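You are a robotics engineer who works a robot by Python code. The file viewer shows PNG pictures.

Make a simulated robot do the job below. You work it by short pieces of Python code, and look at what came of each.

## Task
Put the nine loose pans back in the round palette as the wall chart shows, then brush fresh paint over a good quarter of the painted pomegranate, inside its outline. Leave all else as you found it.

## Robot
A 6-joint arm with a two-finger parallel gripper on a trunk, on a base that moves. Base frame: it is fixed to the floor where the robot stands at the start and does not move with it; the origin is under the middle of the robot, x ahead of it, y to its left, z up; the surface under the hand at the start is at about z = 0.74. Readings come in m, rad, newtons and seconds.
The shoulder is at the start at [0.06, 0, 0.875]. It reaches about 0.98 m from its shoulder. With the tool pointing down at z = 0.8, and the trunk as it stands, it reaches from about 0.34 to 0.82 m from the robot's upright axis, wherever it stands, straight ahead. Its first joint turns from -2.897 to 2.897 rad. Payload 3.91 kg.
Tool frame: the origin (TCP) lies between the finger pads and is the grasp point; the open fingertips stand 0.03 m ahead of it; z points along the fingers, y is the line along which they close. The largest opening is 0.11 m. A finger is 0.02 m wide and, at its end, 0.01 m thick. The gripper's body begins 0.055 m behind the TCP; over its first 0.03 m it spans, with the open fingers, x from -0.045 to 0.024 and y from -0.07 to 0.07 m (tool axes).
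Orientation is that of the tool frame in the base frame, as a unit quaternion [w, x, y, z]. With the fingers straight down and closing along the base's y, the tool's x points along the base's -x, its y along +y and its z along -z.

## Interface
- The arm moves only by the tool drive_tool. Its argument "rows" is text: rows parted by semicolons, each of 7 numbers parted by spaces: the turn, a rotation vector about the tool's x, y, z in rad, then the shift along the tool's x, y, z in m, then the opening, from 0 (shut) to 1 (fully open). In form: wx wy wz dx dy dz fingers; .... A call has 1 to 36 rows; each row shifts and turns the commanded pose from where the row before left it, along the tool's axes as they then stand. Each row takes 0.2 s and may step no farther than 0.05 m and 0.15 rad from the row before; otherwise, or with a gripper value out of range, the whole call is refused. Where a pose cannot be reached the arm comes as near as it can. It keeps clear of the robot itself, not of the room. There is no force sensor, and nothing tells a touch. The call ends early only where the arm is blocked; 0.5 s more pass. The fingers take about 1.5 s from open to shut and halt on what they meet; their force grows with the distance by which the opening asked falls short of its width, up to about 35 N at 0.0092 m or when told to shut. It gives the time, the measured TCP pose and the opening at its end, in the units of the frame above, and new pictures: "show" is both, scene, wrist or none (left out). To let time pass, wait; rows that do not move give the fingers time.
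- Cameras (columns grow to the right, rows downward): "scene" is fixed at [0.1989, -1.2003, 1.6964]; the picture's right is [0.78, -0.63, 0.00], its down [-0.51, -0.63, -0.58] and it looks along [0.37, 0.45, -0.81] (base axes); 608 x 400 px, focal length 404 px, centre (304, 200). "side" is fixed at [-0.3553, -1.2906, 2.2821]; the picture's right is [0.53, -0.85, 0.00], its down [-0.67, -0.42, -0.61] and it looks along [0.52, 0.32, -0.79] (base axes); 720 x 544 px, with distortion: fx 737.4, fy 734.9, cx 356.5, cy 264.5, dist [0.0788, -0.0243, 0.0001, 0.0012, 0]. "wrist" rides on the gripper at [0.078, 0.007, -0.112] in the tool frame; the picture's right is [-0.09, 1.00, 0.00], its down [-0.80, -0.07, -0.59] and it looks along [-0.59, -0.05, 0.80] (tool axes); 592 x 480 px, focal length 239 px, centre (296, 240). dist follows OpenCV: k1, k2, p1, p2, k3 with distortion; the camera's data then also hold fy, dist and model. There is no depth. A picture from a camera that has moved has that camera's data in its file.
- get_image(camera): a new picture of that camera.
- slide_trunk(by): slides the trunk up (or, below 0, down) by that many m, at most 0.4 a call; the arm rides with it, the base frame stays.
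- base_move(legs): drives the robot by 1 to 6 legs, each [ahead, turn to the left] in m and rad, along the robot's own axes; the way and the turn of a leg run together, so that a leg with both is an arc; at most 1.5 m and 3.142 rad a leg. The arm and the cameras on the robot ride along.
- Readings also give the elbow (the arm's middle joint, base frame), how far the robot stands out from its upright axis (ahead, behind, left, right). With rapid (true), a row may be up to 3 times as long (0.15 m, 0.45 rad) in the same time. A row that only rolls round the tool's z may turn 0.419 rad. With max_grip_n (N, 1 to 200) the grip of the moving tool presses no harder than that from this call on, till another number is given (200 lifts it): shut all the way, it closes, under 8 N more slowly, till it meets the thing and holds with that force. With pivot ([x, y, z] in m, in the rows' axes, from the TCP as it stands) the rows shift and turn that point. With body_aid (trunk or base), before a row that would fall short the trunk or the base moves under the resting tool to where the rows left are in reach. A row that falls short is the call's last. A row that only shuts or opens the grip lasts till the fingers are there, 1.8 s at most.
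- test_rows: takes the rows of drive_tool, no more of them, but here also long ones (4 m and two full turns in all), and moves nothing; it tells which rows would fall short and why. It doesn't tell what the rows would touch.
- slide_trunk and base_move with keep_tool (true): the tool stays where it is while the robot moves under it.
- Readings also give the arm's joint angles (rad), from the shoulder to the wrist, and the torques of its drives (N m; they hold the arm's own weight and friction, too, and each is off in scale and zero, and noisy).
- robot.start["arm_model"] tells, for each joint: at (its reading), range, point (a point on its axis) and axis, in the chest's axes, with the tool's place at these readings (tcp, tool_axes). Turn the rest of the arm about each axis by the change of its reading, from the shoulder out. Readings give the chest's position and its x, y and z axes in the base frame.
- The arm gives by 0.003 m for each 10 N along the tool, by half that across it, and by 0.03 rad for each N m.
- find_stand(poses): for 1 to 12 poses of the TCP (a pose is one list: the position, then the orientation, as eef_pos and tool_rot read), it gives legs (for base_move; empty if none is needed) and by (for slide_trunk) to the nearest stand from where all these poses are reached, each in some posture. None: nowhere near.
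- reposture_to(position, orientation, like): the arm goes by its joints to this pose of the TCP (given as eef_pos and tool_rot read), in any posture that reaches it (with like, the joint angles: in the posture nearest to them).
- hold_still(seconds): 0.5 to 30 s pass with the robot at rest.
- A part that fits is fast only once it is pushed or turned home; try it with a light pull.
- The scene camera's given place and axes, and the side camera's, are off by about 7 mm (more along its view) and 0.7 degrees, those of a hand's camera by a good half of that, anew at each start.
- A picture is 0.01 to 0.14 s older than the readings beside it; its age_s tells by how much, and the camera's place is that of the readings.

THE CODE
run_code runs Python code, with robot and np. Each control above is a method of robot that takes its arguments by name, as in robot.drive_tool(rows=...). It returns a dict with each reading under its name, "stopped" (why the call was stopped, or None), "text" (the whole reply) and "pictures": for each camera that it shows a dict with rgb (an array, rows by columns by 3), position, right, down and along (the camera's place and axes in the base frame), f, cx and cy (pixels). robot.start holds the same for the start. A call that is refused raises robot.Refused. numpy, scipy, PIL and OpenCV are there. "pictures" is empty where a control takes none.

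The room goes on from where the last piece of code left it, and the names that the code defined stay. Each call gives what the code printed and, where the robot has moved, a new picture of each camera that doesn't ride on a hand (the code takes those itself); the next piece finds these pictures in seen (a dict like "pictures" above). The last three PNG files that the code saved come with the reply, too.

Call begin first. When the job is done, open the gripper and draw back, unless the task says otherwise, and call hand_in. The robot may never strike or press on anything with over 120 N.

Request:
begin()

```text
The code runs in /workdir/runs/start0.
time: 0.0
eef_pos: [0.3924, -0.3228, 0.9957]
tool_rot: [0.001, 0.0, 1.0, 0.0]
opening: 0.1102
joint angles: [0.771, 0.148, 0.0, 1.696, 0.0, 1.297, -0.77]
joint torques: [0.14, -14.36, 0.13, -8.71, 0.03, 0.07, 0.04]
elbow: [0.1297, -0.0654, 1.2646]
trunk travel left (down, up): [-0.3, 0.31]
robot x, y, heading: [0.0017, -0.0026, 0.0]
stands out: [0.447, 0.26, 0.263, 0.392]
chest position: [0.0003, 0.0003, 0.8751]
chest axes: [[1.0, 0.0001, -0.0001], [-0.0001, 1.0, 0.0], [0.0001, 0.0, 1.0]]
at 0 s; pictures: scene, side
```

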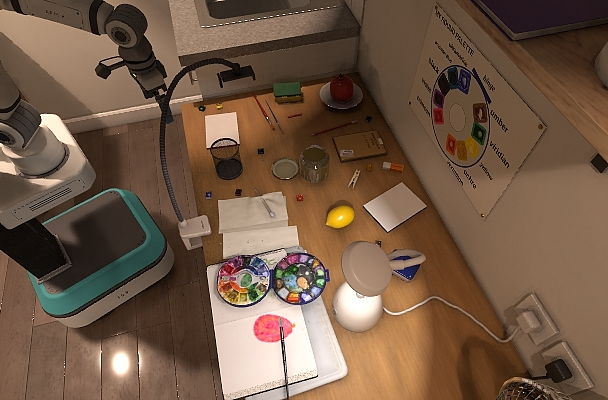

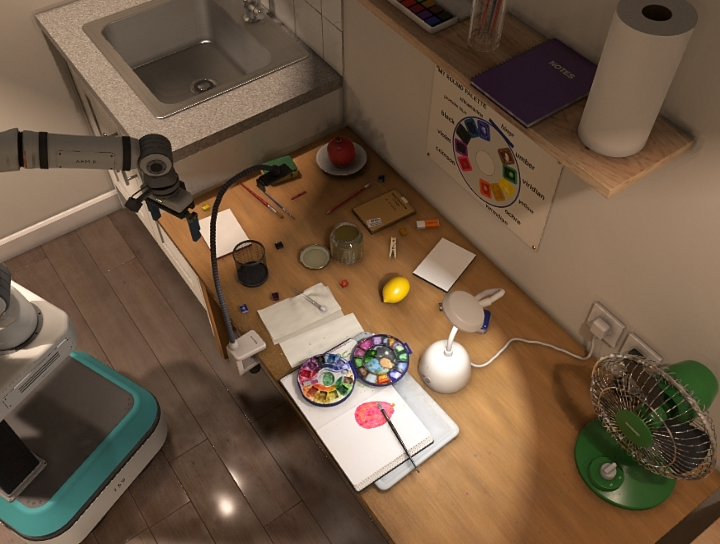

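```python
import numpy as np, cv2
from PIL import Image
print(robot.start.keys())
for k,v in robot.start.items():
    if k not in('pictures','text'): print(k,v)
for k,p in robot.start['pictures'].items():
    print(k,{a:b for a,b in p.items() if a!='rgb'})
def save(rgb,name,box=None,s=1):
    im=Image.fromarray(np.asarray(rgb).astype(np.uint8))
    if box: im=im.crop(box)
    if s!=1: im=im.resize((int(im.width*s),int(im.height*s)),Image.LANCZOS)
    im.save(name)
P0=robot.start['pictures']
save(P0['scene']['rgb'],'a.png',(160,50,560,400),3.5)
save(P0['side']['rgb'],'b.png',(170,50,580,500),3)
w=robot.get_image(camera='wrist')
print(w.keys())
p=w['pictures']['wrist'];print({a:b for a,b in p.items() if a!='rgb'})
save(p['rgb'],'c.png',s=2)
```

```text
dict_keys(['stopped', 'text', 'time', 'eef_pos', 'tool_rot', 'opening', 'joint angles', 'joint torques', 'elbow', 'trunk travel left (down, up)', 'robot x, y, heading', 'stands out', 'chest position', 'chest axes', 'pictures', 'arm_model'])
stopped None
time 0.0
eef_pos [0.3924, -0.3228, 0.9957]
tool_rot [0.001, 0.0, 1.0, 0.0]
opening 0.1102
joint angles [0.771, 0.148, 0.0, 1.696, 0.0, 1.297, -0.77]
joint torques [0.14, -14.36, 0.13, -8.71, 0.03, 0.07, 0.04]
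elbow [0.1297, -0.0654, 1.2646]
trunk travel left (down, up) [-0.3, 0.31]
robot x, y, heading [0.0017, -0.0026, 0.0]
stands out [0.447, 0.26, 0.263, 0.392]
chest position [0.0003, 0.0003, 0.8751]
chest axes [[1.0, 0.0001, -0.0001], [-0.0001, 1.0, 0.0], [0.0001, 0.0, 1.0]]
arm_model {'at': [0.77056, 0.14748, 0.0, 1.69681, -0.00017, 1.2973, -0.77039], 'range': [[-2.86234, 2.86234], [-1.46608, 2.05949], [0.0, 0.0], [0.03491, 2.56563], [-2.86234, 2.86234], [-2.00713, 2.00713], [-3.00197, 3.00197]], 'point': [[0.06, 0.0, -0.1598], [0.0599, 0.0, 0.0002], [0.0726, -0.0123, 0.1189], [0.1289, -0.067, 0.3903], [0.218, -0.1535, 0.3947], [0.3919, -0.3222, 0.3267], [0.3919, -0.3222, 0.2567]], 'axis': [[0.0001, 0.0, -1.0], [0.6966, 0.7175, 0.0], [0.0, 0.0, 0.0], [0.6966, 0.7175, 0.0], [0.6908, -0.6707, -0.27], [0.6965, 0.7175, -0.0001], [-0.0001, -0.0001, -1.0]], 'slides': [False, False, False, False, False, False, False], 'tcp': [0.3919, -0.3223, 0.1217], 'tool_axes': [[-1.0, 0.0001, 0.0001], [0.0001, 1.0, -0.0001], [-0.0001, -0.0001, -1.0]]}
scene {'position': array([ 0.1989, -1.2003,  1.6964]), 'right': array([ 0.7764, -0.6303,  0.    ]), 'down': array([-0.512 , -0.6306, -0.5833]), 'along': array([ 0.3676,  0.4528, -0.8123]), 'f': 403.5, 'cx': 304.0, 'cy': 200.0, 'age_s': 0.047}
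wrist {'position': array([ 0.3149, -0.3158,  1.1086]), 'right': array([ 0.0878,  0.9961, -0.0014]), 'down': array([ 0.801 , -0.0697,  0.5946]), 'along': array([ 0.5921, -0.0533, -0.804 ]), 'f': 239.0, 'cx': 296.0, 'cy': 240.0, 'age_s': 0.046}
side {'position': array([-0.3553, -1.2906,  2.2821]), 'right': array([ 0.5331, -0.846 ,  0.    ]), 'down': array([-0.6708, -0.4227, -0.6095]), 'along': array([ 0.5156,  0.3249, -0.7928]), 'f': 737.4, 'cx': 356.5, 'cy': 264.5, 'fy': 734.9, 'dist': array([ 0.0788, -0.0243,  0.0001,  0.0012,  0.    ]), 'model': 'radial', 'age_s': 0.054}
dict_keys(['stopped', 'text', 'taken', 'pictures'])
{'position': array([ 0.3149, -0.3158,  1.1086]), 'right': array([ 0.0878,  0.9961, -0.0014]), 'down': array([ 0.801 , -0.0697,  0.5946]), 'along': array([ 0.5921, -0.0533, -0.804 ]), 'f': 239.0, 'cx': 296.0, 'cy': 240.0, 'age_s': 0.046}
at 0 s; pictures: a.png, b.png, c.png
```

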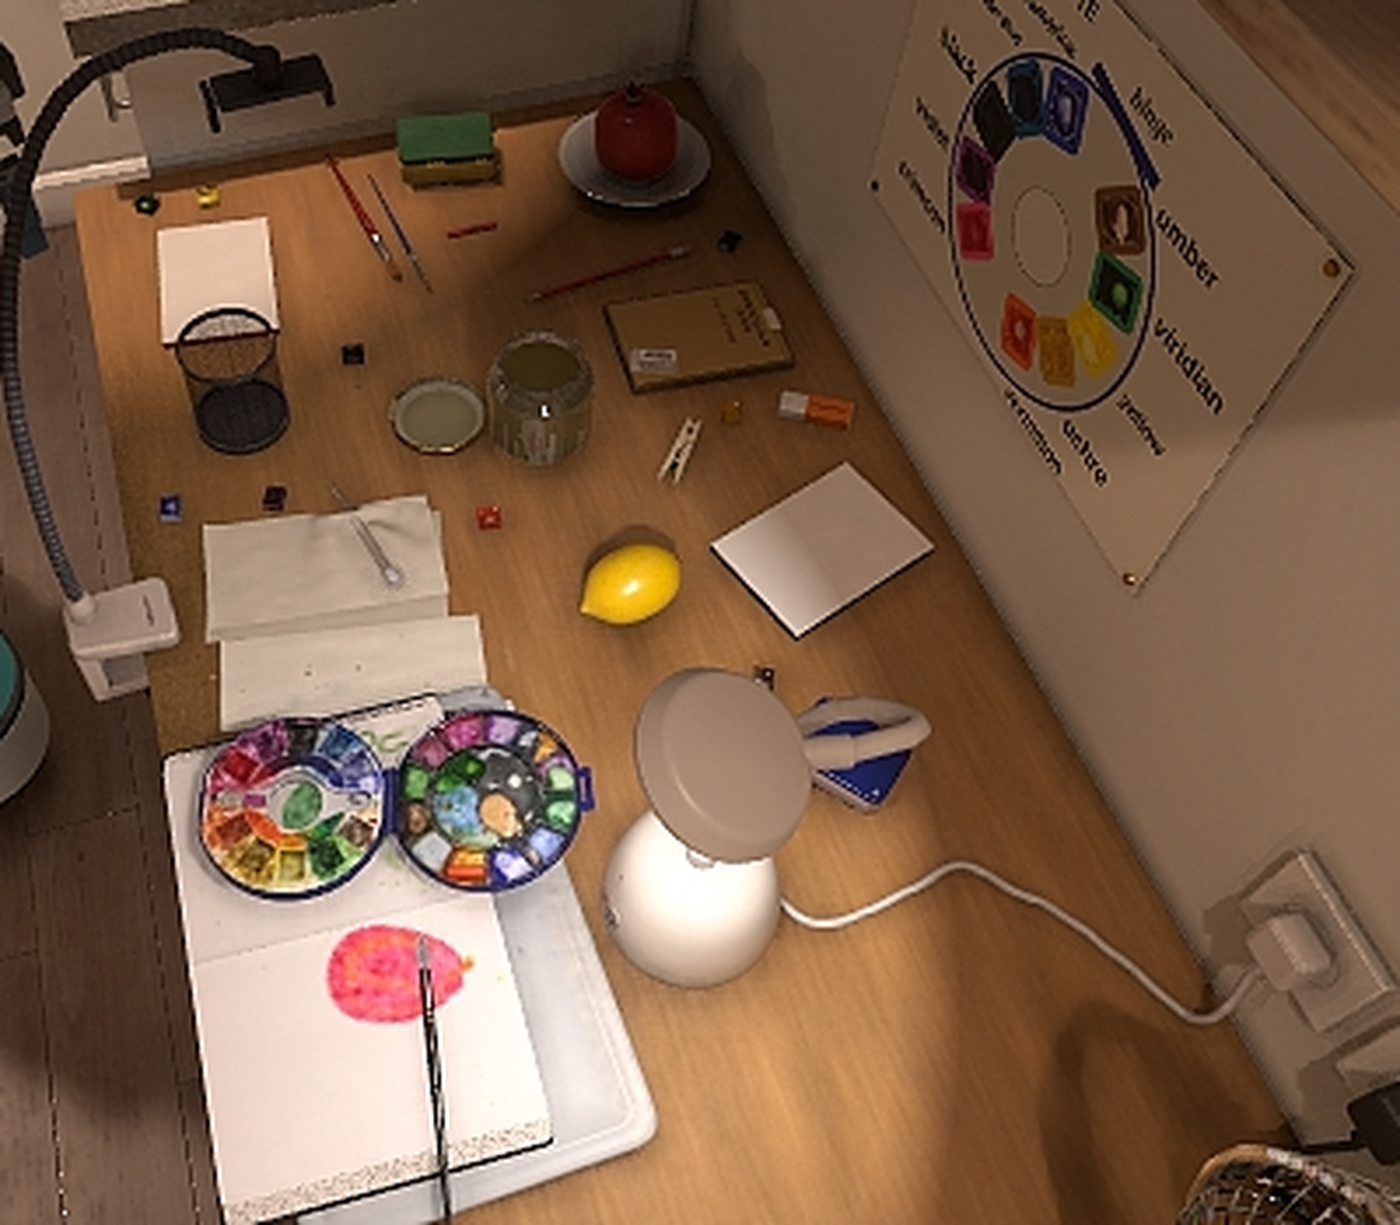

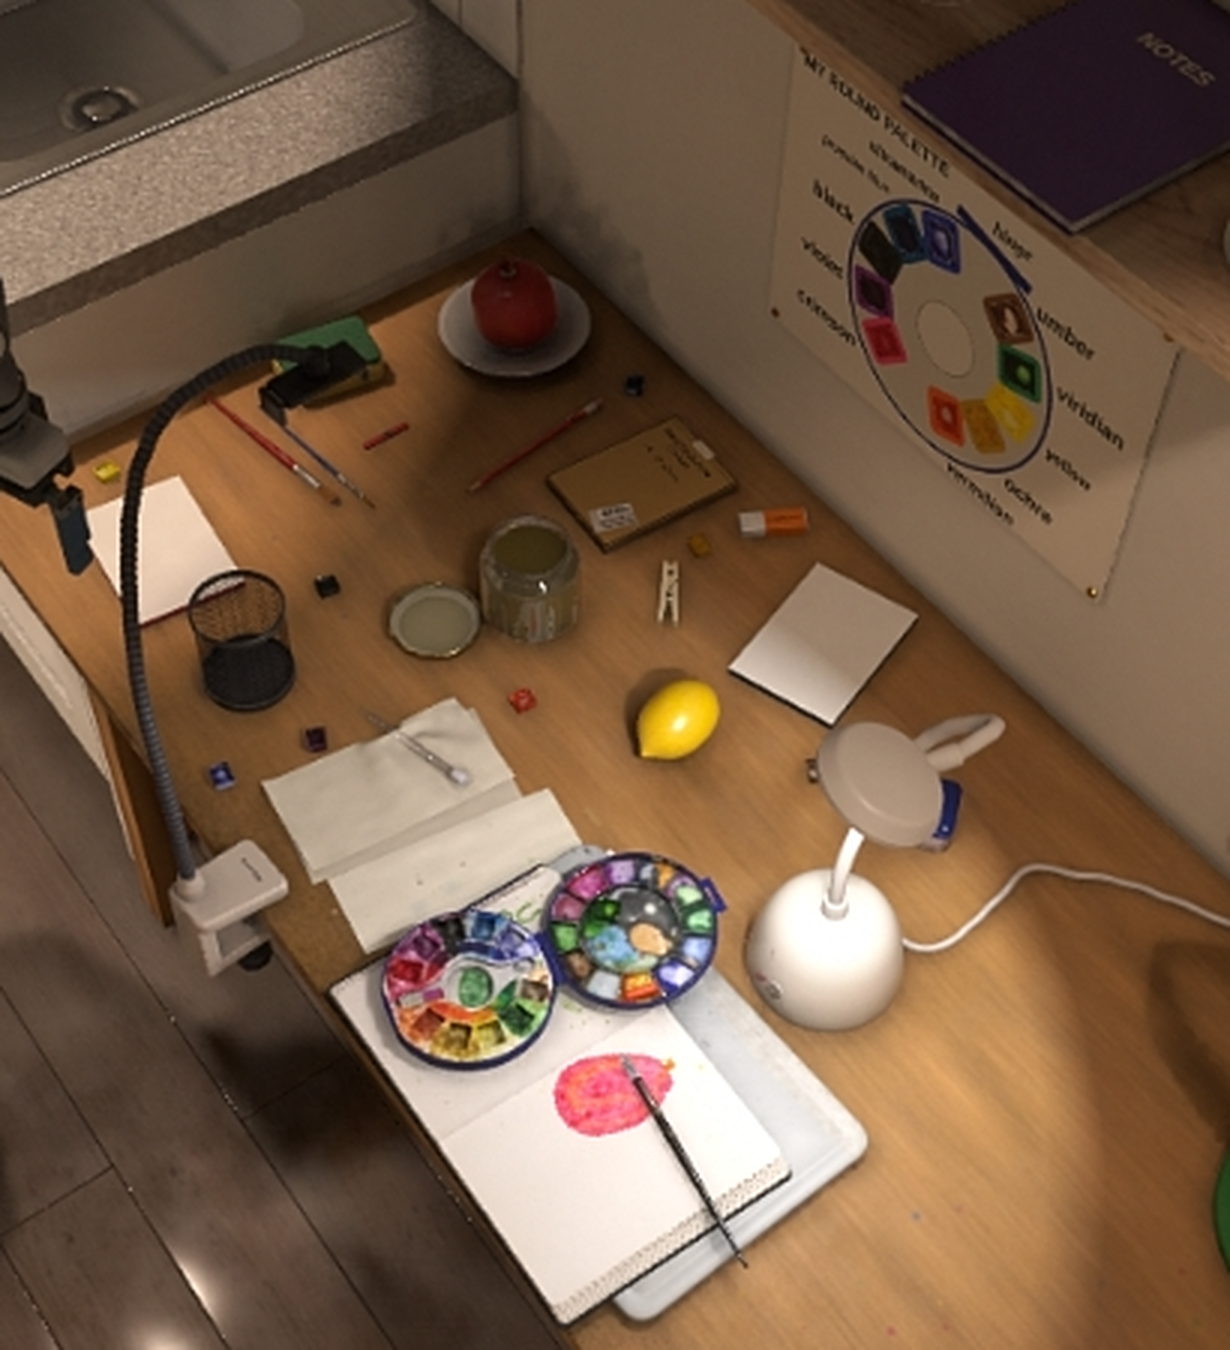

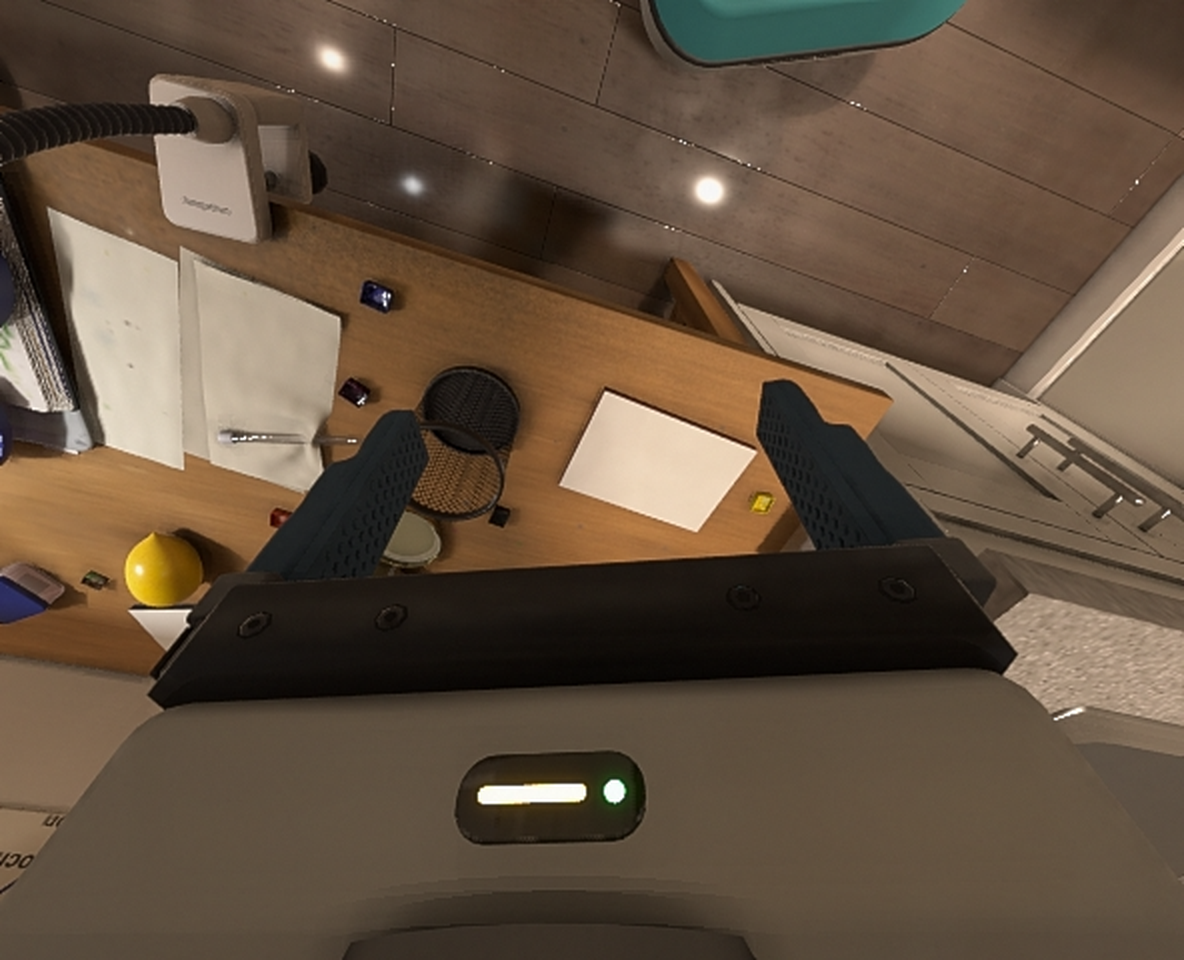

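```python
from scipy.spatial.transform import Rotation as R
def ray(p,u,v):
    fy=p.get('fy',p['f'])
    x=(u-p['cx'])/p['f'];y=(v-p['cy'])/fy
    if 'dist' in p and p['dist'] is not None:
        K=np.array([[p['f'],0,p['cx']],[0,fy,p['cy']],[0,0,1.]])
        x,y=cv2.undistortPoints(np.array([[[u,v]]],float),K,np.array(p['dist'],float))[0,0]
    d=np.array(p['along'])+x*np.array(p['right'])+y*np.array(p['down'])
    return np.array(p['position'],float),d/np.linalg.norm(d)
def onz(p,u,v,z):
    o,d=ray(p,u,v);return o+d*(z-o[2])/d[2]
def proj(p,X):
    X=np.atleast_2d(X)-np.array(p['position'])
    c=np.stack([X@p['right'],X@p['down'],X@p['along']],1)
    x=c[:,0]/c[:,2];y=c[:,1]/c[:,2]
    if 'dist' in p and p['dist'] is not None:
        k1,k2,p1,p2,k3=p['dist'];r2=x*x+y*y;f=1+k1*r2+k2*r2**2+k3*r2**3
        x,y=x*f+2*p1*x*y+p2*(r2+2*x*x),y*f+p1*(r2+2*y*y)+2*p2*x*y
    return np.stack([p['cx']+p['f']*x,p['cy']+p.get('fy',p['f'])*y],1)
def tri(obs):
    A=np.zeros((3,3));b=np.zeros(3);L=[]
    for p,u,v in obs:
        o,d=ray(p,u,v);M=np.eye(3)-np.outer(d,d);A+=M;b+=M@o;L.append((o,M))
    X=np.linalg.solve(A,b)
    return X,[round(float(np.linalg.norm(M@(X-o))),4) for o,M in L]
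np.set_printoptions(precision=4,suppress=True,linewidth=150)
sc=lambda u,v:(P0['scene'],160+u/3.5,50+v/3.5)
sd=lambda u,v:(P0['side'],170+u/3,50+v/3)
wr=lambda u,v:(p,u/2,v/2)
T={'yellow':[sc(207,197),sd(107,470),wr(762,502)],
'black':[sc(352,353),sd(327,585),wr(499,516)],
'ultra':[sc(170,508),sd(220,775),wr(376,296)],
'violet':[sc(274,498),sd(316,739),wr(354,391)],
'verm':[sc(489,517),sd(522,700),wr(280,518)],
'ochre':[sc(732,410),sd(699,545)],
'pruss':[sc(730,240),sd(634,385)],
'umber':[sc(765,677),sd(815,770),wr(95,579)],
'lemon':[sc(632,583),sd(678,718),wr(163,570)],
'palcentre':[sc(302,803),sd(476,987)],
'lidcentre':[sc(490,800),sd(630,930)],
'pomeg':[sc(395,975),sd(612,1093)],
'brushtip':[sc(421,935),sd(625,1056)],
'lamphead':[sc(722,760),sd(880,780)],
'lampbase_top':[sc(700,860),sd(833,905)],
'lampneck':[sc(922,722),sd(997,722)],
'holder':[sc(268,62),sd(318,358)],
'gooseclamp':[sc(78,603),sd(188,885),wr(205,118)],
'jar top':[sc(540,368),sd(530,552)],
'cup top':[sc(227,343),sd(238,607),wr(452,470)],
'chart bl':[sc(875,186),sd(775,313)],
'chart br':[sc(1129,579),sd(1092,592)],
'chart tr':[sc(1331,268),sd(1168,338)],
'deskcorner':[sc(692,80),sd(530,230)],
}
for k,o in T.items(): print(k,*tri(o))
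print('green',onz(*sc(147,205),0.745))
for n,q in dict(e1=(76,195),e2=(165,755),e3=(225,1215)).items(): print(n,onz(*sc(*q),0.74))
```

```text
yellow [ 0.6376 -0.1673  0.7237] [0.024, 0.0271, 0.0037]
black [ 0.6238 -0.4371  0.7357] [0.022, 0.0243, 0.0033]
ultra [ 0.4036 -0.4838  0.7355] [0.0223, 0.0217, 0.004]
violet [ 0.4772 -0.5303  0.7362] [0.022, 0.0221, 0.0034]
verm [ 0.6053 -0.659   0.7385] [0.0206, 0.0224, 0.0031]
ochre [ 0.9179 -0.6537  0.6327] [0.0212, 0.0212]
pruss [ 1.012  -0.5294  0.7091] [0.025, 0.025]
umber [ 0.6744 -0.9101  0.7397] [0.0204, 0.0218, 0.0025]
lemon [ 0.6437 -0.7918  0.7627] [0.0186, 0.0209, 0.0031]
palcentre [ 0.367  -0.7459  0.6604] [0.0134, 0.0134]
lidcentre [ 0.4965 -0.8197  0.624 ] [0.0088, 0.0088]
pomeg [ 0.3501 -0.8898  0.6382] [0.0079, 0.0079]
brushtip [ 0.3816 -0.8818  0.6456] [0.0097, 0.0097]
lamphead [ 0.5166 -1.0067  0.9728] [0.0058, 0.0058]
lampbase_top [ 0.5792 -0.9707  0.6732] [0.0025, 0.0025]
lampneck [ 0.6974 -1.0346  0.8474] [0.0037, 0.0037]
holder [ 0.5493 -0.5159  1.1261] [0.019, 0.019]
gooseclamp [ 0.2935 -0.5369  0.7584] [0.0235, 0.0215, 0.0044]
jar top [ 0.7462 -0.5666  0.7389] [0.0203, 0.0203]
cup top [ 0.5087 -0.4338  0.8216] [0.0231, 0.0223, 0.0028]
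chart bl [ 0.9649 -0.6996  0.9255] [0.0222, 0.0222]
chart br [ 2.269  -0.7581 -0.8105] [0.0089, 0.0089]
chart tr [ 0.6051 -1.1044  1.3808] [0.0077, 0.0077]
deskcorner [ 1.1375 -0.3326  0.7244] [0.0284, 0.0284]
green [ 0.6009 -0.1441  0.745 ]
e1 [ 0.5553 -0.081   0.74  ]
e2 [ 0.302  -0.6718  0.74  ]
e3 [ 0.1676 -0.9656  0.74  ]
at 0 s; pictures: none, as the robot has not moved
```

```python
import time, pickle
def q2R(q): return R.from_quat([q[1],q[2],q[3],q[0]]).as_matrix()
def R2q(M):
    q=R.from_matrix(M).as_quat();return [float(q[3]),float(q[0]),float(q[1]),float(q[2])]
def Rz(a): return R.from_euler('z',a,degrees=True).as_matrix()
def Ry(a): return R.from_euler('y',a,degrees=True).as_matrix()
def Rx(a): return R.from_euler('x',a,degrees=True).as_matrix()
RD=np.diag([-1.,1,-1])
def ori(yaw,pitch=0,roll=0):
    # yaw: heading of the camera's look; pitch>0 tilts fingers forward (towards heading); roll>0 tilts fingers to the left
    return Rz(yaw)@Rx(roll)@Ry(-pitch)@RD
class S: pass
S.last=robot.start; S.p=np.array(robot.start['eef_pos']); S.R=q2R(robot.start['tool_rot']); S.g=1.0
def upd(r):
    S.last=r; S.mp=np.array(r['eef_pos']); S.mR=q2R(r['tool_rot'])
upd(robot.start)
def mkrows(wps,p0=None,R0=None,g0=None,step=0.035,astep=0.12):
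    p0=S.p.copy() if p0 is None else p0; R0=S.R.copy() if R0 is None else R0; g=S.g if g0 is None else g0
    rows=[];poses=[]
    for wp in wps:
        p1=np.array(wp[0],float);R1=wp[1] if len(wp)>1 and wp[1] is not None else R0
        if len(wp)>2 and wp[2] is not None: g=wp[2]
        w=R.from_matrix(R0.T@R1).as_rotvec()
        pure=np.linalg.norm(w[:2])<1e-6 and np.linalg.norm(p1-p0)<1e-6
        n=max(1,int(np.ceil(max(np.linalg.norm(p1-p0)/step,np.linalg.norm(w)/(0.25 if pure else astep))-1e-9)))
        Rc=R0.copy();pc=p0.copy()
        for i in range(n):
            d=Rc.T@((p1-p0)/n)
            rows.append(list(w/n)+list(d)+[g]);Rc=Rc@R.from_rotvec(w/n).as_matrix();pc=pc+(p1-p0)/n;poses.append((pc.copy(),Rc.copy(),g))
        p0,R0=p1,R1
    return rows,poses
def fmt(rows): return '; '.join(' '.join('%.6f'%x for x in r) for r in rows)
def status():
    r=S.last
    print('t',r['time'],'pos',S.mp,'err mm',(S.mp-S.p)*1000,'rot err',R.from_matrix(S.mR@S.R.T).as_rotvec(),'open',r['opening'],'q',r['joint angles'],'stop',r['stopped'])
def go(*wps,step=0.035,astep=0.12,quiet=False,**kw):
    rows,poses=mkrows(wps,step=step,astep=astep)
    for i in range(0,len(rows),36):
        r=robot.drive_tool(rows=fmt(rows[i:i+36]),**kw);upd(r)
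        S.p,S.R,S.g=poses[min(i+35,len(rows)-1)]
        if r['stopped']:
            print('STOPPED',r['text']);S.p=S.mp.copy();S.R=S.mR.copy();raise RuntimeError('stopped')
    if not quiet: status()
    return r
W=[]
def snap(name=None,s=2,box=None):
    pic=robot.get_image(camera='wrist')['pictures']['wrist']
    pic=dict(pic);pic['tp']=S.mp.copy();pic['tR']=S.mR.copy();pic['open']=S.last['opening'];W.append(pic)
    if name: save(pic['rgb'],name,box,s)
    print('W',len(W)-1)
    return pic
snap()
rows,_=mkrows([((0.42,-0.25,1.15),ori(-25))])
print(robot.test_rows(rows=fmt(rows))['text'])
r=go(((0.42,-0.25,1.15),ori(-25)))
print(r['text'])
snap('a.png')
```

```text
W 0
every row is in reach
t 1.5 pos [ 0.4205 -0.2479  1.1501] err mm [0.5 2.1 0.1] rot err [-0.0026  0.0067 -0.0032] open 0.1102 q [0.599, 0.098, 0.0, 1.337, -0.005, 1.71, -0.159] stop None
time: 1.5
eef_pos: [0.4205, -0.2479, 1.1501]
tool_rot: [-0.003, 0.218, 0.976, -0.002]
opening: 0.1102
joint angles: [0.599, 0.098, 0.0, 1.337, -0.005, 1.71, -0.159]
joint torques: [0.77, -12.86, 0.13, -8.08, 0.07, 0.0, 0.04]
elbow: [0.1249, -0.0407, 1.2681]
joints allow a turn about the tool's z of: [3.142, -2.793]
trunk travel left (down, up): [-0.3, 0.31]
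robot x, y, heading: [0.0017, -0.0026, 0.0]
stands out: [0.477, 0.26, 0.263, 0.316]
chest position: [0.0003, 0.0002, 0.8751]
chest axes: [[1.0, 0.0001, -0.0001], [-0.0001, 1.0, 0.0001], [0.0001, -0.0001, 1.0]]
W 1
at 2 s; pictures: scene, side, a.png
```

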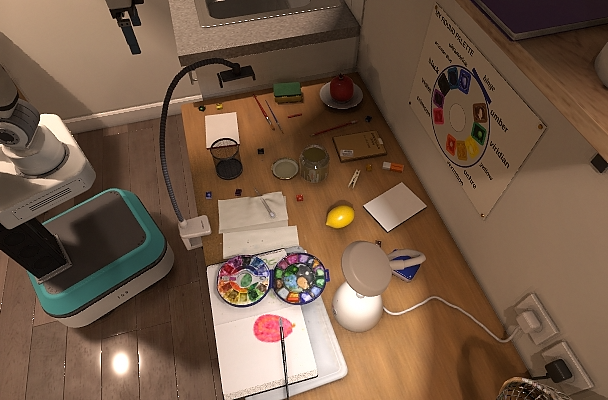

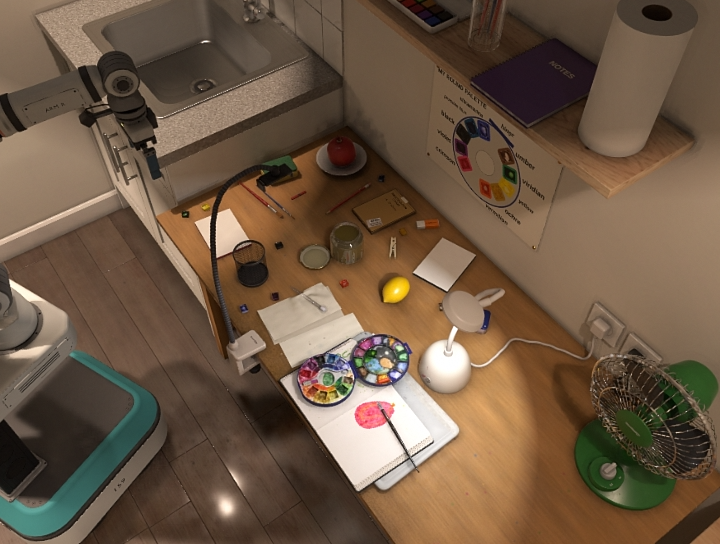

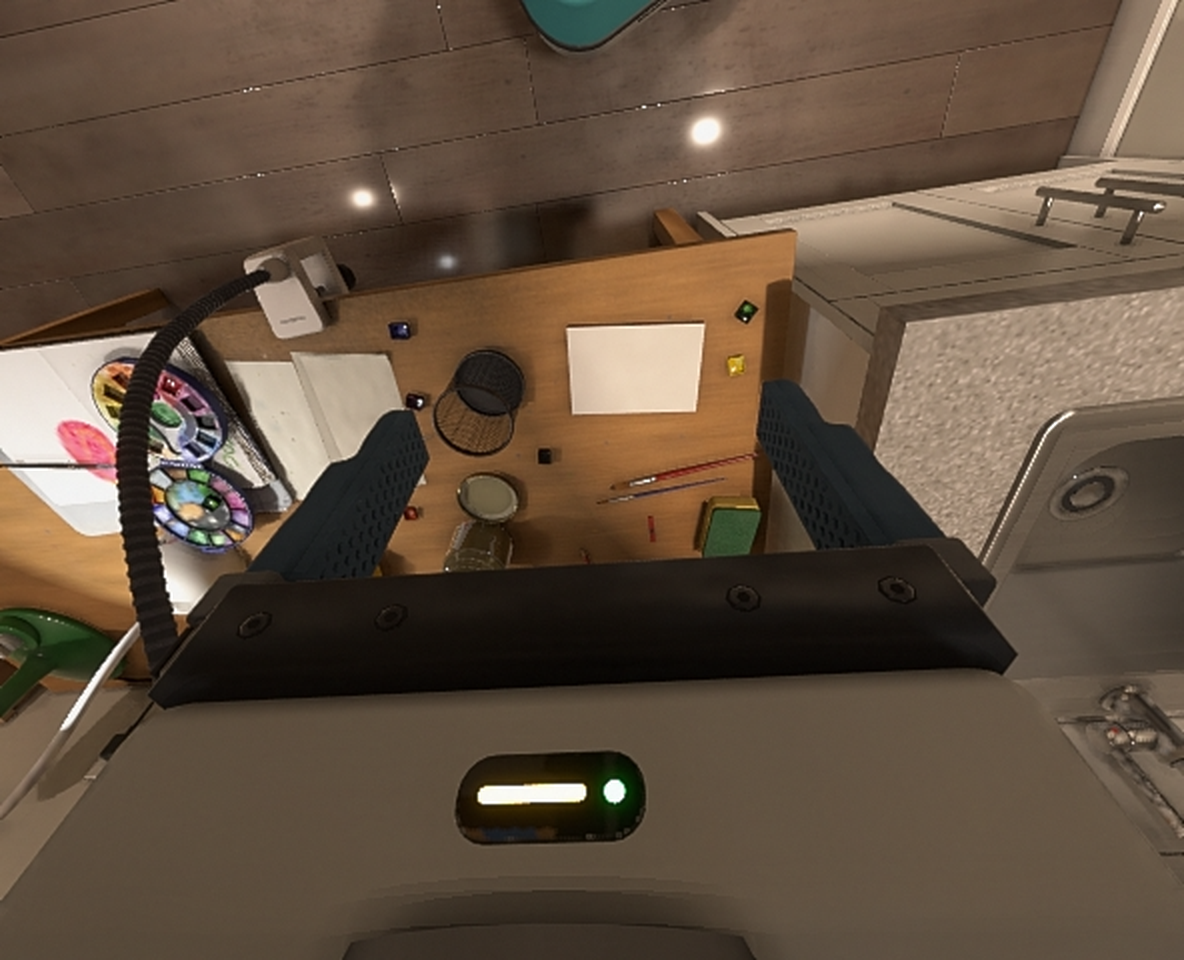

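```python
def saver(pic,name,s=2,box=(0,0,592,340)):
    im=Image.fromarray(pic['rgb']).crop(box).rotate(180)
    im.resize((int(im.width*s),int(im.height*s)),Image.LANCZOS).save(name)
def test(*wps):
    rows,_=mkrows(wps,step=0.5,astep=1.0)
    return robot.test_rows(rows=fmt(rows))['text']
seq=[((0.45,-0.25,1.2),ori(-25,35)),((0.45,-0.28,1.27),ori(-65,35)),((0.50,-0.25,1.3),ori(-35,65))]
print(test(*seq))
for wp,n in zip(seq,'abc'):
    go(wp);saver(snap(),n+'.png',2.5)
```

```text
every row is in reach
t 3.1 pos [ 0.4503 -0.2478  1.2004] err mm [0.3 2.2 0.4] rot err [-0.001   0.0052 -0.0063] open 0.1102 q [0.607, -0.127, 0.0, 1.548, 0.101, 1.122, -0.183] stop None
W 2
t 4.8 pos [ 0.4504 -0.2795  1.2732] err mm [0.4 0.5 3.2] rot err [-0.001  -0.0064 -0.0055] open 0.1102 q [0.471, 0.026, 0.0, 1.185, -0.363, 1.433, 0.627] stop None
W 3
t 6.6 pos [ 0.5003 -0.2501  1.3013] err mm [ 0.3 -0.1  1.3] rot err [-0.0012  0.0065 -0.0004] open 0.1102 q [0.459, -0.176, 0.0, 1.539, -0.227, 0.665, 0.241] stop None
W 4
at 7 s; pictures: scene, side, a.png, b.png, c.png
```

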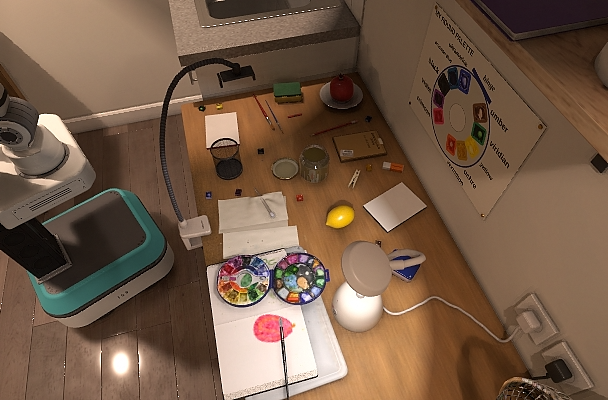

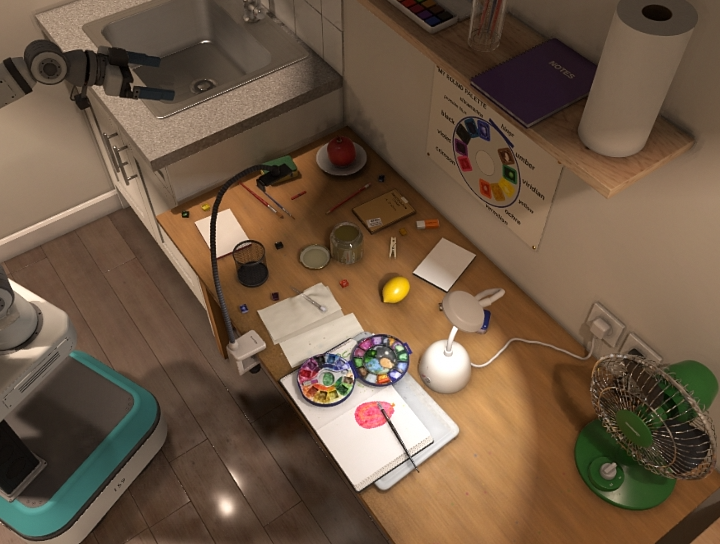

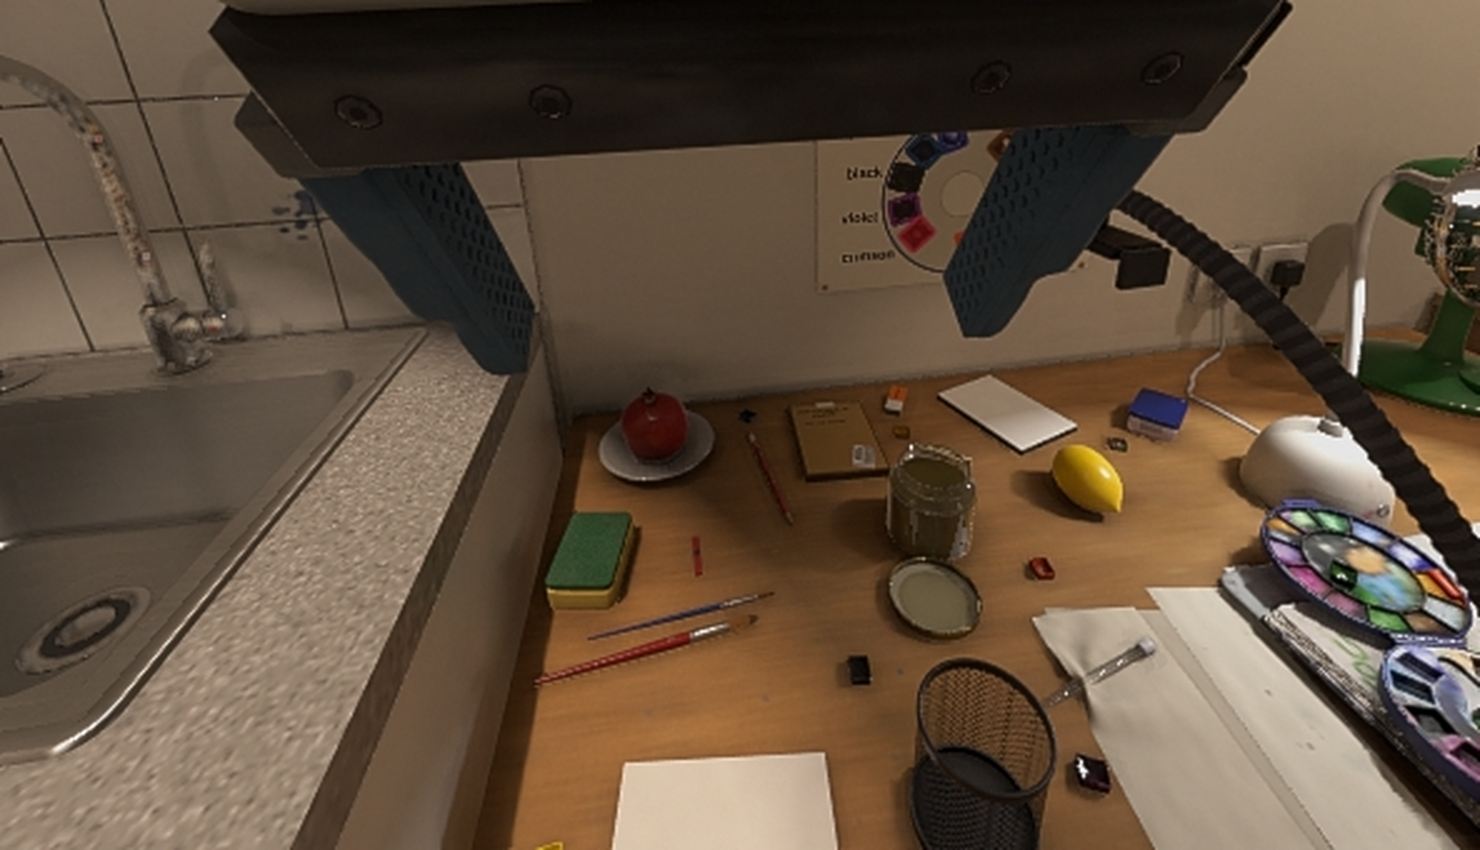

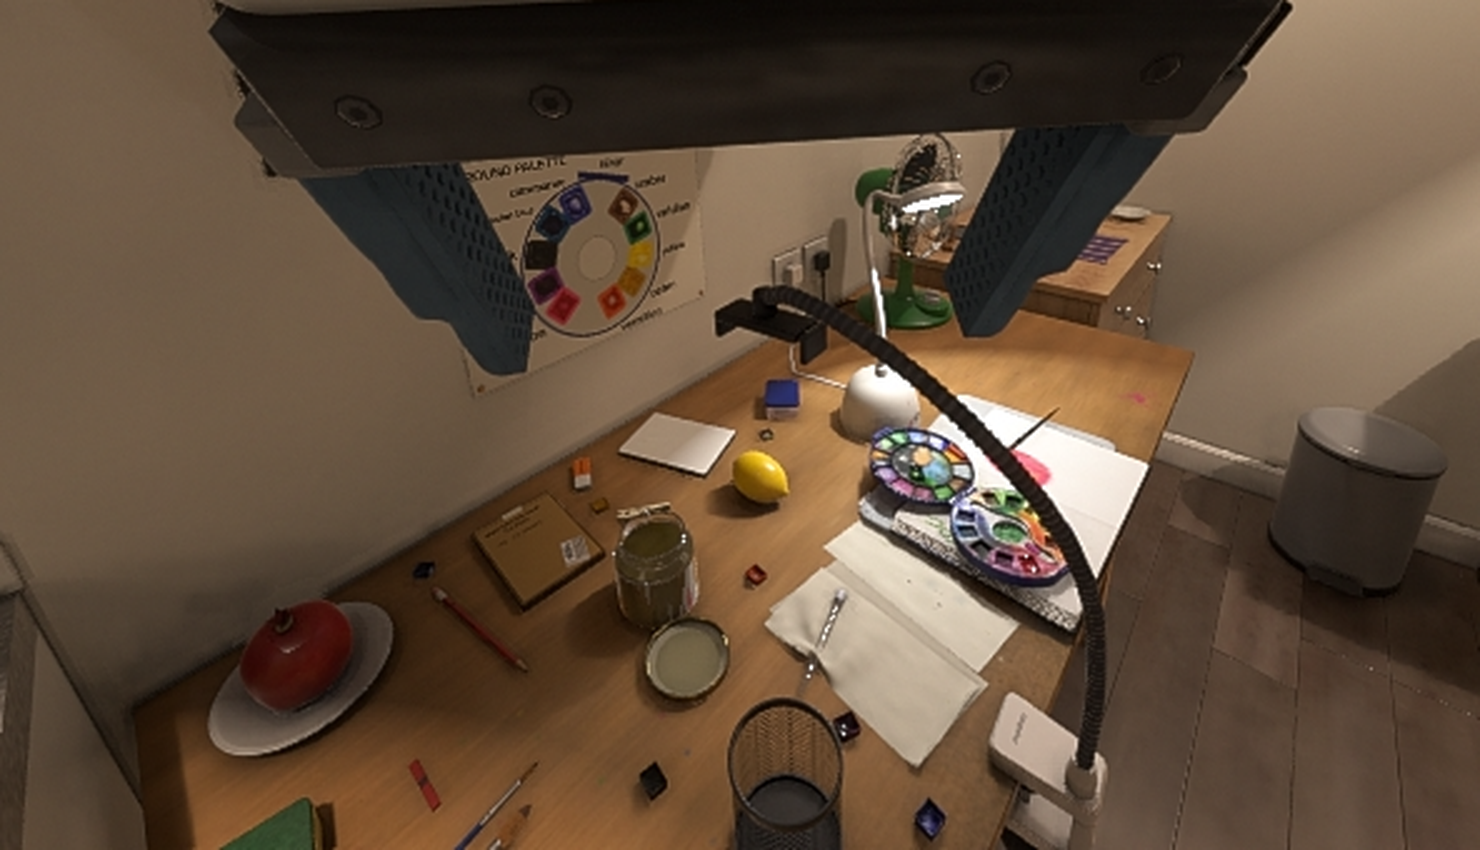

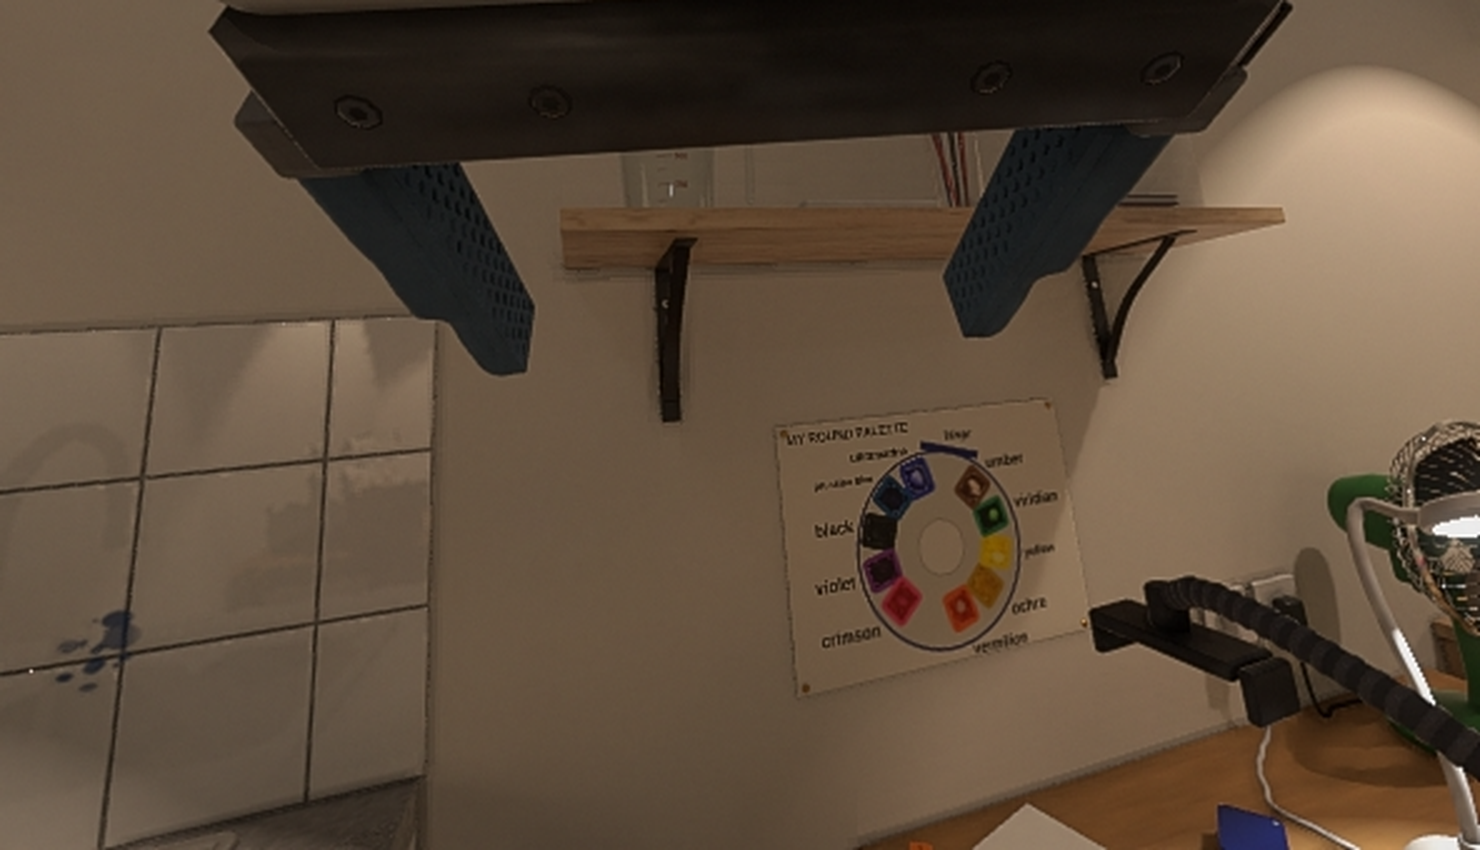

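```python
from scipy.optimize import least_squares
def wv(i,x,y,s=2.5,box=(0,0,592,340)): return (W[i],box[2]-x/s,box[3]-y/s)
w0=lambda u,v:(W[0],u/2,v/2); w1=lambda u,v:(W[1],u/2,v/2)
T={'yellow':[sc(207,197),sd(107,470),w0(762,502),w1(736,364)],
'green':[sc(147,205),w1(746,311)],
'black':[sc(352,353),sd(327,585),w0(499,516),w1(545,456),wv(2,860,669),wv(3,653,780)],
'ultra':[sc(170,508),sd(220,775),w0(376,296),w1(400,329),wv(3,930,819)],
'violet':[sc(274,498),sd(316,739),w0(354,391),w1(416,401),wv(2,1092,774),wv(3,846,727)],
'verm':[sc(489,517),sd(522,700),w0(280,518),w1(411,513),wv(2,1042,568),wv(3,756,575)],
'ochre':[sc(732,410),sd(699,545),wv(2,902,432),wv(3,599,505)],
'pruss':[sc(730,240),sd(634,385),wv(2,747,415),wv(3,424,570)],
'umber':[sc(765,677),sd(815,770),w0(95,579),wv(2,1117,443),wv(3,766,434)],
'lemon':[sc(632,583),sd(678,718),w0(163,570),wv(2,1087,479),wv(3,759,477)],
'palcentre':[sc(302,803),sd(476,987),w1(165,413),wv(3,1010,532)],
'lampbase_top':[sc(700,860),sd(833,905),wv(2,1329,426),wv(3,880,370)],
'holder':[sc(268,62),sd(318,358),wv(3,768,300),wv(4,1165,600)],
'holder near':[sc(213,105),sd(272,408),wv(2,1143,268),wv(3,812,340),wv(4,1270,690)],
'gooseclamp':[sc(78,603),sd(188,885),w0(205,118),w1(272,270),wv(3,1083,778)],
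'jar top':[sc(540,368),sd(530,552),wv(2,931,470),wv(3,655,538)],
'cup top':[sc(227,343),sd(238,607),w0(452,470),w1(475,418),wv(2,986,729),wv(3,785,762)],
'chart bl':[sc(875,186),sd(775,313),wv(2,825,288),wv(3,481,388),wv(4,806,688)],
'chart br':[sc(1129,579),sd(1092,592),wv(2,1081,266),wv(3,701,293),wv(4,1084,623)],
'chart tr':[sc(1331,268),sd(1168,338),wv(4,1048,405)],
'pomtop':[sc(633,90),sd(508,268),wv(2,649,390),wv(3,282,615)],
'lamphead':[sc(722,760),sd(880,780),wv(3,930,188)],
'pad1':[sc(158,229),w0(755,449),w1(704,324)],
'pad2':[sc(267,217),sd(180,476),w0(698,530),w1(696,411),wv(2,625,763)],
'pad3':[w0(561,484),w1(572,413),wv(2,824,754)],
'note1':[sc(848,462),sd(820,563),wv(2,989,376),wv(3,657,412)],
'note2':[sc(933,546),sd(917,617),wv(2,1076,426),wv(3,735,432)],
'note3':[sc(797,635),sd(832,722),wv(2,1022,451),wv(3,703,473)],
'note4':[sc(711,546),sd(729,668),wv(2,938,394),wv(3,619,451)],
'bookcorner':[sc(165,758),sd(331,990),wv(3,1080,624)],
}
def camfix(pic,x):
    q=dict(pic);M=np.array([pic['right'],pic['down'],pic['along']]).T
    U,_,Vt=np.linalg.svd(M);M=U@Vt
    q['position']=np.array(pic['position'])+M@x[:3]
    M2=M@R.from_rotvec(x[3:6]).as_matrix()
    q['right'],q['down'],q['along']=M2.T
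    return q
def kind(pic): return 0 if pic['f']<300 else (1 if pic['f']<500 else 2)
names=list(T)
X0=np.array([tri(T[k])[0] for k in names])
def res(x):
    out=[];C=x[:18].reshape(3,6);X=x[18:].reshape(-1,3);cache={}
    for k,P in zip(names,X):
        for pic,u,v in T[k]:
            if id(pic) not in cache: cache[id(pic)]=camfix(pic,C[kind(pic)])
            out+=list(proj(cache[id(pic)],P)[0]-[u,v])
    out+=list(C[0]/[.003,.003,.003,.005,.005,.005])+list(C[1]/[.007,.007,.01,.01,.01,.01])+list(C[2]/[.007,.007,.01,.01,.01,.01])
    return np.array(out)
sol=least_squares(res,np.r_[np.zeros(18),X0.ravel()],loss='soft_l1',x_scale=0.01)
CAL=sol.x[:18].reshape(3,6).copy();print(CAL,np.std(sol.fun))
PT=dict(zip(names,sol.x[18:].reshape(-1,3)))
fx=lambda pic:camfix(pic,CAL[kind(pic)])
for k in names: print(k,PT[k],[round(float(np.linalg.norm(proj(fx(pic),PT[k])[0]-[u,v])),1) for pic,u,v in T[k]])
```

```text
[[ 0.0014 -0.0011  0.0019 -0.0019 -0.0041 -0.0003]
 [-0.0098  0.0038 -0.0015 -0.0054 -0.0082 -0.0129]
 [ 0.0005 -0.0003 -0.0055  0.0125  0.0018  0.0011]] 4.324051951654319
yellow [ 0.6199 -0.1784  0.7488] [0.1, 0.3, 0.5, 0.5]
green [ 0.5698 -0.1474  0.7454] [0.2, 0.1]
black [ 0.6158 -0.4352  0.7484] [0.2, 0.1, 0.3, 0.8, 0.7, 0.4]
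ultra [ 0.3999 -0.4814  0.7462] [0.6, 0.6, 0.9, 1.3, 0.2]
violet [ 0.4729 -0.5271  0.7462] [0.2, 0.2, 0.5, 1.2, 0.4, 0.5]
verm [ 0.601  -0.6543  0.7472] [0.1, 0.1, 0.3, 1.0, 0.6, 0.3]
ochre [ 0.8371 -0.6958  0.7486] [0.2, 0.2, 0.5, 0.5]
pruss [ 0.982  -0.5398  0.7492] [0.2, 0.2, 0.4, 0.2]
umber [ 0.6712 -0.9048  0.7481] [1.0, 0.4, 0.8, 0.5, 0.3]
lemon [ 0.6402 -0.7865  0.77  ] [0.1, 0.4, 0.2, 0.5, 0.5]
palcentre [ 0.3336 -0.7816  0.7665] [0.9, 0.7, 1.6, 0.8]
lampbase_top [ 0.5099 -0.9973  0.8325] [2.9, 0.4, 1.0, 0.7]
holder [ 0.5317 -0.5269  1.149 ] [0.2, 1.0, 1.3, 0.5]
holder near [ 0.4934 -0.514   1.1267] [0.8, 0.6, 1.0, 1.7, 1.4]
gooseclamp [ 0.2915 -0.5346  0.7666] [0.3, 0.7, 0.7, 0.5, 0.3]
jar top [ 0.6968 -0.6023  0.8204] [0.5, 0.5, 1.2, 0.3]
cup top [ 0.4992 -0.4328  0.8345] [0.8, 1.1, 1.5, 1.3, 2.2, 0.6]
chart bl [ 0.9849 -0.6795  0.9112] [0.2, 0.1, 0.3, 0.8, 0.5]
chart br [ 0.8339 -1.0506  0.91  ] [0.2, 0.4, 0.4, 0.3, 0.4]
chart tr [ 0.8322 -1.0498  1.1936] [0.3, 0.4, 0.1]
pomtop [ 0.9764 -0.3978  0.8401] [0.4, 1.0, 0.9, 0.4]
lamphead [ 0.4423 -1.0357  1.113 ] [0.3, 0.3, 3.1]
pad1 [ 0.5579 -0.1921  0.7501] [0.6, 0.7, 0.5]
pad2 [ 0.6498 -0.2409  0.7512] [0.0, 0.3, 0.7, 0.5, 0.8]
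pad3 [ 0.5756 -0.3682  0.7573] [0.1, 0.3, 0.3]
note1 [ 0.816  -0.8249  0.8185] [3.1, 1.4, 4.8, 1.3]
note2 [ 0.7695 -0.9342  0.8659] [5.1, 1.1, 39.9, 34.0]
note3 [ 0.7712 -0.874   0.6777] [4.0, 0.4, 2.2, 0.1]
note4 [ 0.8025 -0.7449  0.7787] [31.3, 32.9, 8.7, 10.4]
bookcorner [ 0.2755 -0.6853  0.7586] [1.1, 0.3, 1.7]
at 7 s; pictures: none, as the robot has not moved
```

```python
for k in ['note1','note2','note3','note4']: T.pop(k)
names=list(T);X0=np.array([PT[k] for k in names])
sol=least_squares(res,np.r_[CAL.ravel(),X0.ravel()],loss='soft_l1',x_scale=0.01)
CAL=sol.x[:18].reshape(3,6).copy();print(CAL,np.std(sol.fun))
PT=dict(zip(names,sol.x[18:].reshape(-1,3)))
def trif(obs): return tri([(fx(a),u,v) for a,u,v in obs])
def curve3d(A,B):
    # A,B: lists of (pic,u,v) along the same curve
    pb=fx(B[0][0]);uv=np.array([(b[1],b[2]) for b in B]);t=np.linspace(0,len(B)-1,400)
    uv=np.stack([np.interp(t,range(len(B)),uv[:,i]) for i in (0,1)],1)
    out=[]
    for a in A:
        best=min((tri([(fx(a[0]),a[1],a[2]),(pb,u,v)]) for u,v in uv),key=lambda z:z[1][0])
        out.append(best[0]);print(best)
    return np.array(out)
GA=[wv(3,*q) for q in [(1086,760),(1095,680),(1092,610),(1070,545),(1020,475),(960,412),(900,362),(850,327),(800,302),(768,297)]]
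GB=[sc(*q) for q in [(78,603),(50,530),(25,440),(12,340),(14,250),(28,165),(58,105),(105,65),(160,42),(210,37),(250,47),(268,62)]]
GOOSE=curve3d(GA,GB)
GB2=[sd(*q) for q in [(188,885),(168,810),(148,740),(133,660),(128,580),(132,490),(152,432),(190,388),(235,362),(280,353),(318,358)]]
_=curve3d(GA,GB2)
LA=[wv(3,*q) for q in [(880,365),(879,320),(873,270),(868,220),(872,197),(895,197)]]
print(trif([sd(997,722),sc(922,722),wv(3,868,203),wv(2,1378,190),wv(4,1356,508)]))
print('holder far',trif([sc(325,75),wv(3,722,320),wv(4,1105,630)]))
print('shelf corner r',trif([(P0['side'],609,196),wv(4,1282,212)]))
print('shelf l',onz(fx(W[4]),*wv(4,561,209)[1:],1.36))
print('counter corner',trif([(P0['side'],153,163),w1(905,320),(P0['scene'],180,54)]))
print('desk FL',onz(fx(W[1]),*w1(795,231)[1:],0.742),'desk FR',onz(fx(W[3]),*wv(3,1193,352)[1:],0.742))
for k in PT: print(k,PT[k])
```

```text
[[ 0.0014 -0.0013  0.0023 -0.0018 -0.0045 -0.0001]
 [-0.0088  0.0028 -0.0022 -0.0066 -0.0089 -0.0128]
 [ 0.0004 -0.0011 -0.0064  0.012   0.0019  0.0005]] 0.5682877252974783
(array([ 0.2939, -0.5259,  0.7998]), [0.0, 0.0])
(array([ 0.2937, -0.5391,  0.8656]), [0.0, 0.0])
(array([ 0.3085, -0.5188,  0.9507]), [0.0, 0.0])
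(array([ 0.3311, -0.4986,  1.0179]), [0.0, 0.0])
(array([ 0.3654, -0.4773,  1.0783]), [0.0, 0.0])
(array([ 0.3998, -0.4669,  1.1205]), [0.0, 0.0])
(array([ 0.4331, -0.4698,  1.1453]), [0.0001, 0.0001])
(array([ 0.463 , -0.48  ,  1.1585]), [0.0, 0.0])
(array([ 0.4978, -0.4968,  1.1639]), [0.0001, 0.0001])
(array([ 0.525 , -0.5151,  1.1569]), [0.0, 0.0])
(array([ 0.292 , -0.5322,  0.7909]), [0.0, 0.0])
(array([ 0.2986, -0.522 ,  0.886 ]), [0.0, 0.0])
(array([ 0.3117, -0.5069,  0.9629]), [0.0, 0.0])
(array([ 0.3327, -0.4917,  1.024 ]), [0.0, 0.0])
(array([ 0.3658, -0.4747,  1.0804]), [0.0001, 0.0001])
(array([ 0.3999, -0.465 ,  1.1218]), [0.0002, 0.0002])
(array([ 0.433 , -0.4677,  1.1465]), [0.0002, 0.0002])
(array([ 0.4626, -0.4776,  1.1597]), [0.0, 0.0])
(array([ 0.498 , -0.4976,  1.1635]), [0.0001, 0.0001])
(array([ 0.5273, -0.5218,  1.1539]), [0.0001, 0.0001])
(array([ 0.5452, -1.0733,  1.0812]), [0.0023, 0.0011, 0.0009, 0.0056, 0.006])
holder far (array([ 0.5672, -0.5323,  1.1257]), [0.0004, 0.0014, 0.0018])
shelf corner r (array([ 0.5563, -1.1969,  1.422 ]), [0.0018, 0.0018])
shelf l [ 0.6682 -0.2737  1.36  ]
counter corner (array([ 0.5706, -0.0693,  0.9085]), [0.0053, 0.0037, 0.0068])
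desk FL [ 0.5218 -0.08    0.742 ] desk FR [-0.0071 -1.3691  0.742 ]
yellow [ 0.6196 -0.1787  0.7487]
green [ 0.5695 -0.1476  0.7452]
black [ 0.6156 -0.4354  0.7481]
ultra [ 0.3998 -0.4816  0.7459]
violet [ 0.4728 -0.5273  0.7458]
verm [ 0.6009 -0.6546  0.7468]
ochre [ 0.837  -0.6961  0.7483]
pruss [ 0.9818 -0.5401  0.749 ]
umber [ 0.6711 -0.9052  0.7478]
lemon [ 0.6401 -0.7869  0.7697]
palcentre [ 0.3334 -0.7818  0.7662]
lampbase_top [ 0.5099 -0.9977  0.8322]
holder [ 0.5318 -0.5269  1.1488]
holder near [ 0.4934 -0.514   1.1266]
gooseclamp [ 0.2913 -0.5347  0.7662]
jar top [ 0.6967 -0.6025  0.8202]
cup top [ 0.4991 -0.4329  0.8342]
chart bl [ 0.9848 -0.6798  0.911 ]
chart br [ 0.8341 -1.051   0.9098]
chart tr [ 0.8325 -1.0501  1.1938]
pomtop [ 0.9761 -0.3981  0.8399]
lamphead [ 0.443  -1.0359  1.1125]
pad1 [ 0.5576 -0.1924  0.75  ]
pad2 [ 0.6496 -0.2412  0.7511]
pad3 [ 0.5757 -0.3684  0.7569]
bookcorner [ 0.2754 -0.6855  0.7581]
at 7 s; pictures: none, as the robot has not moved
```

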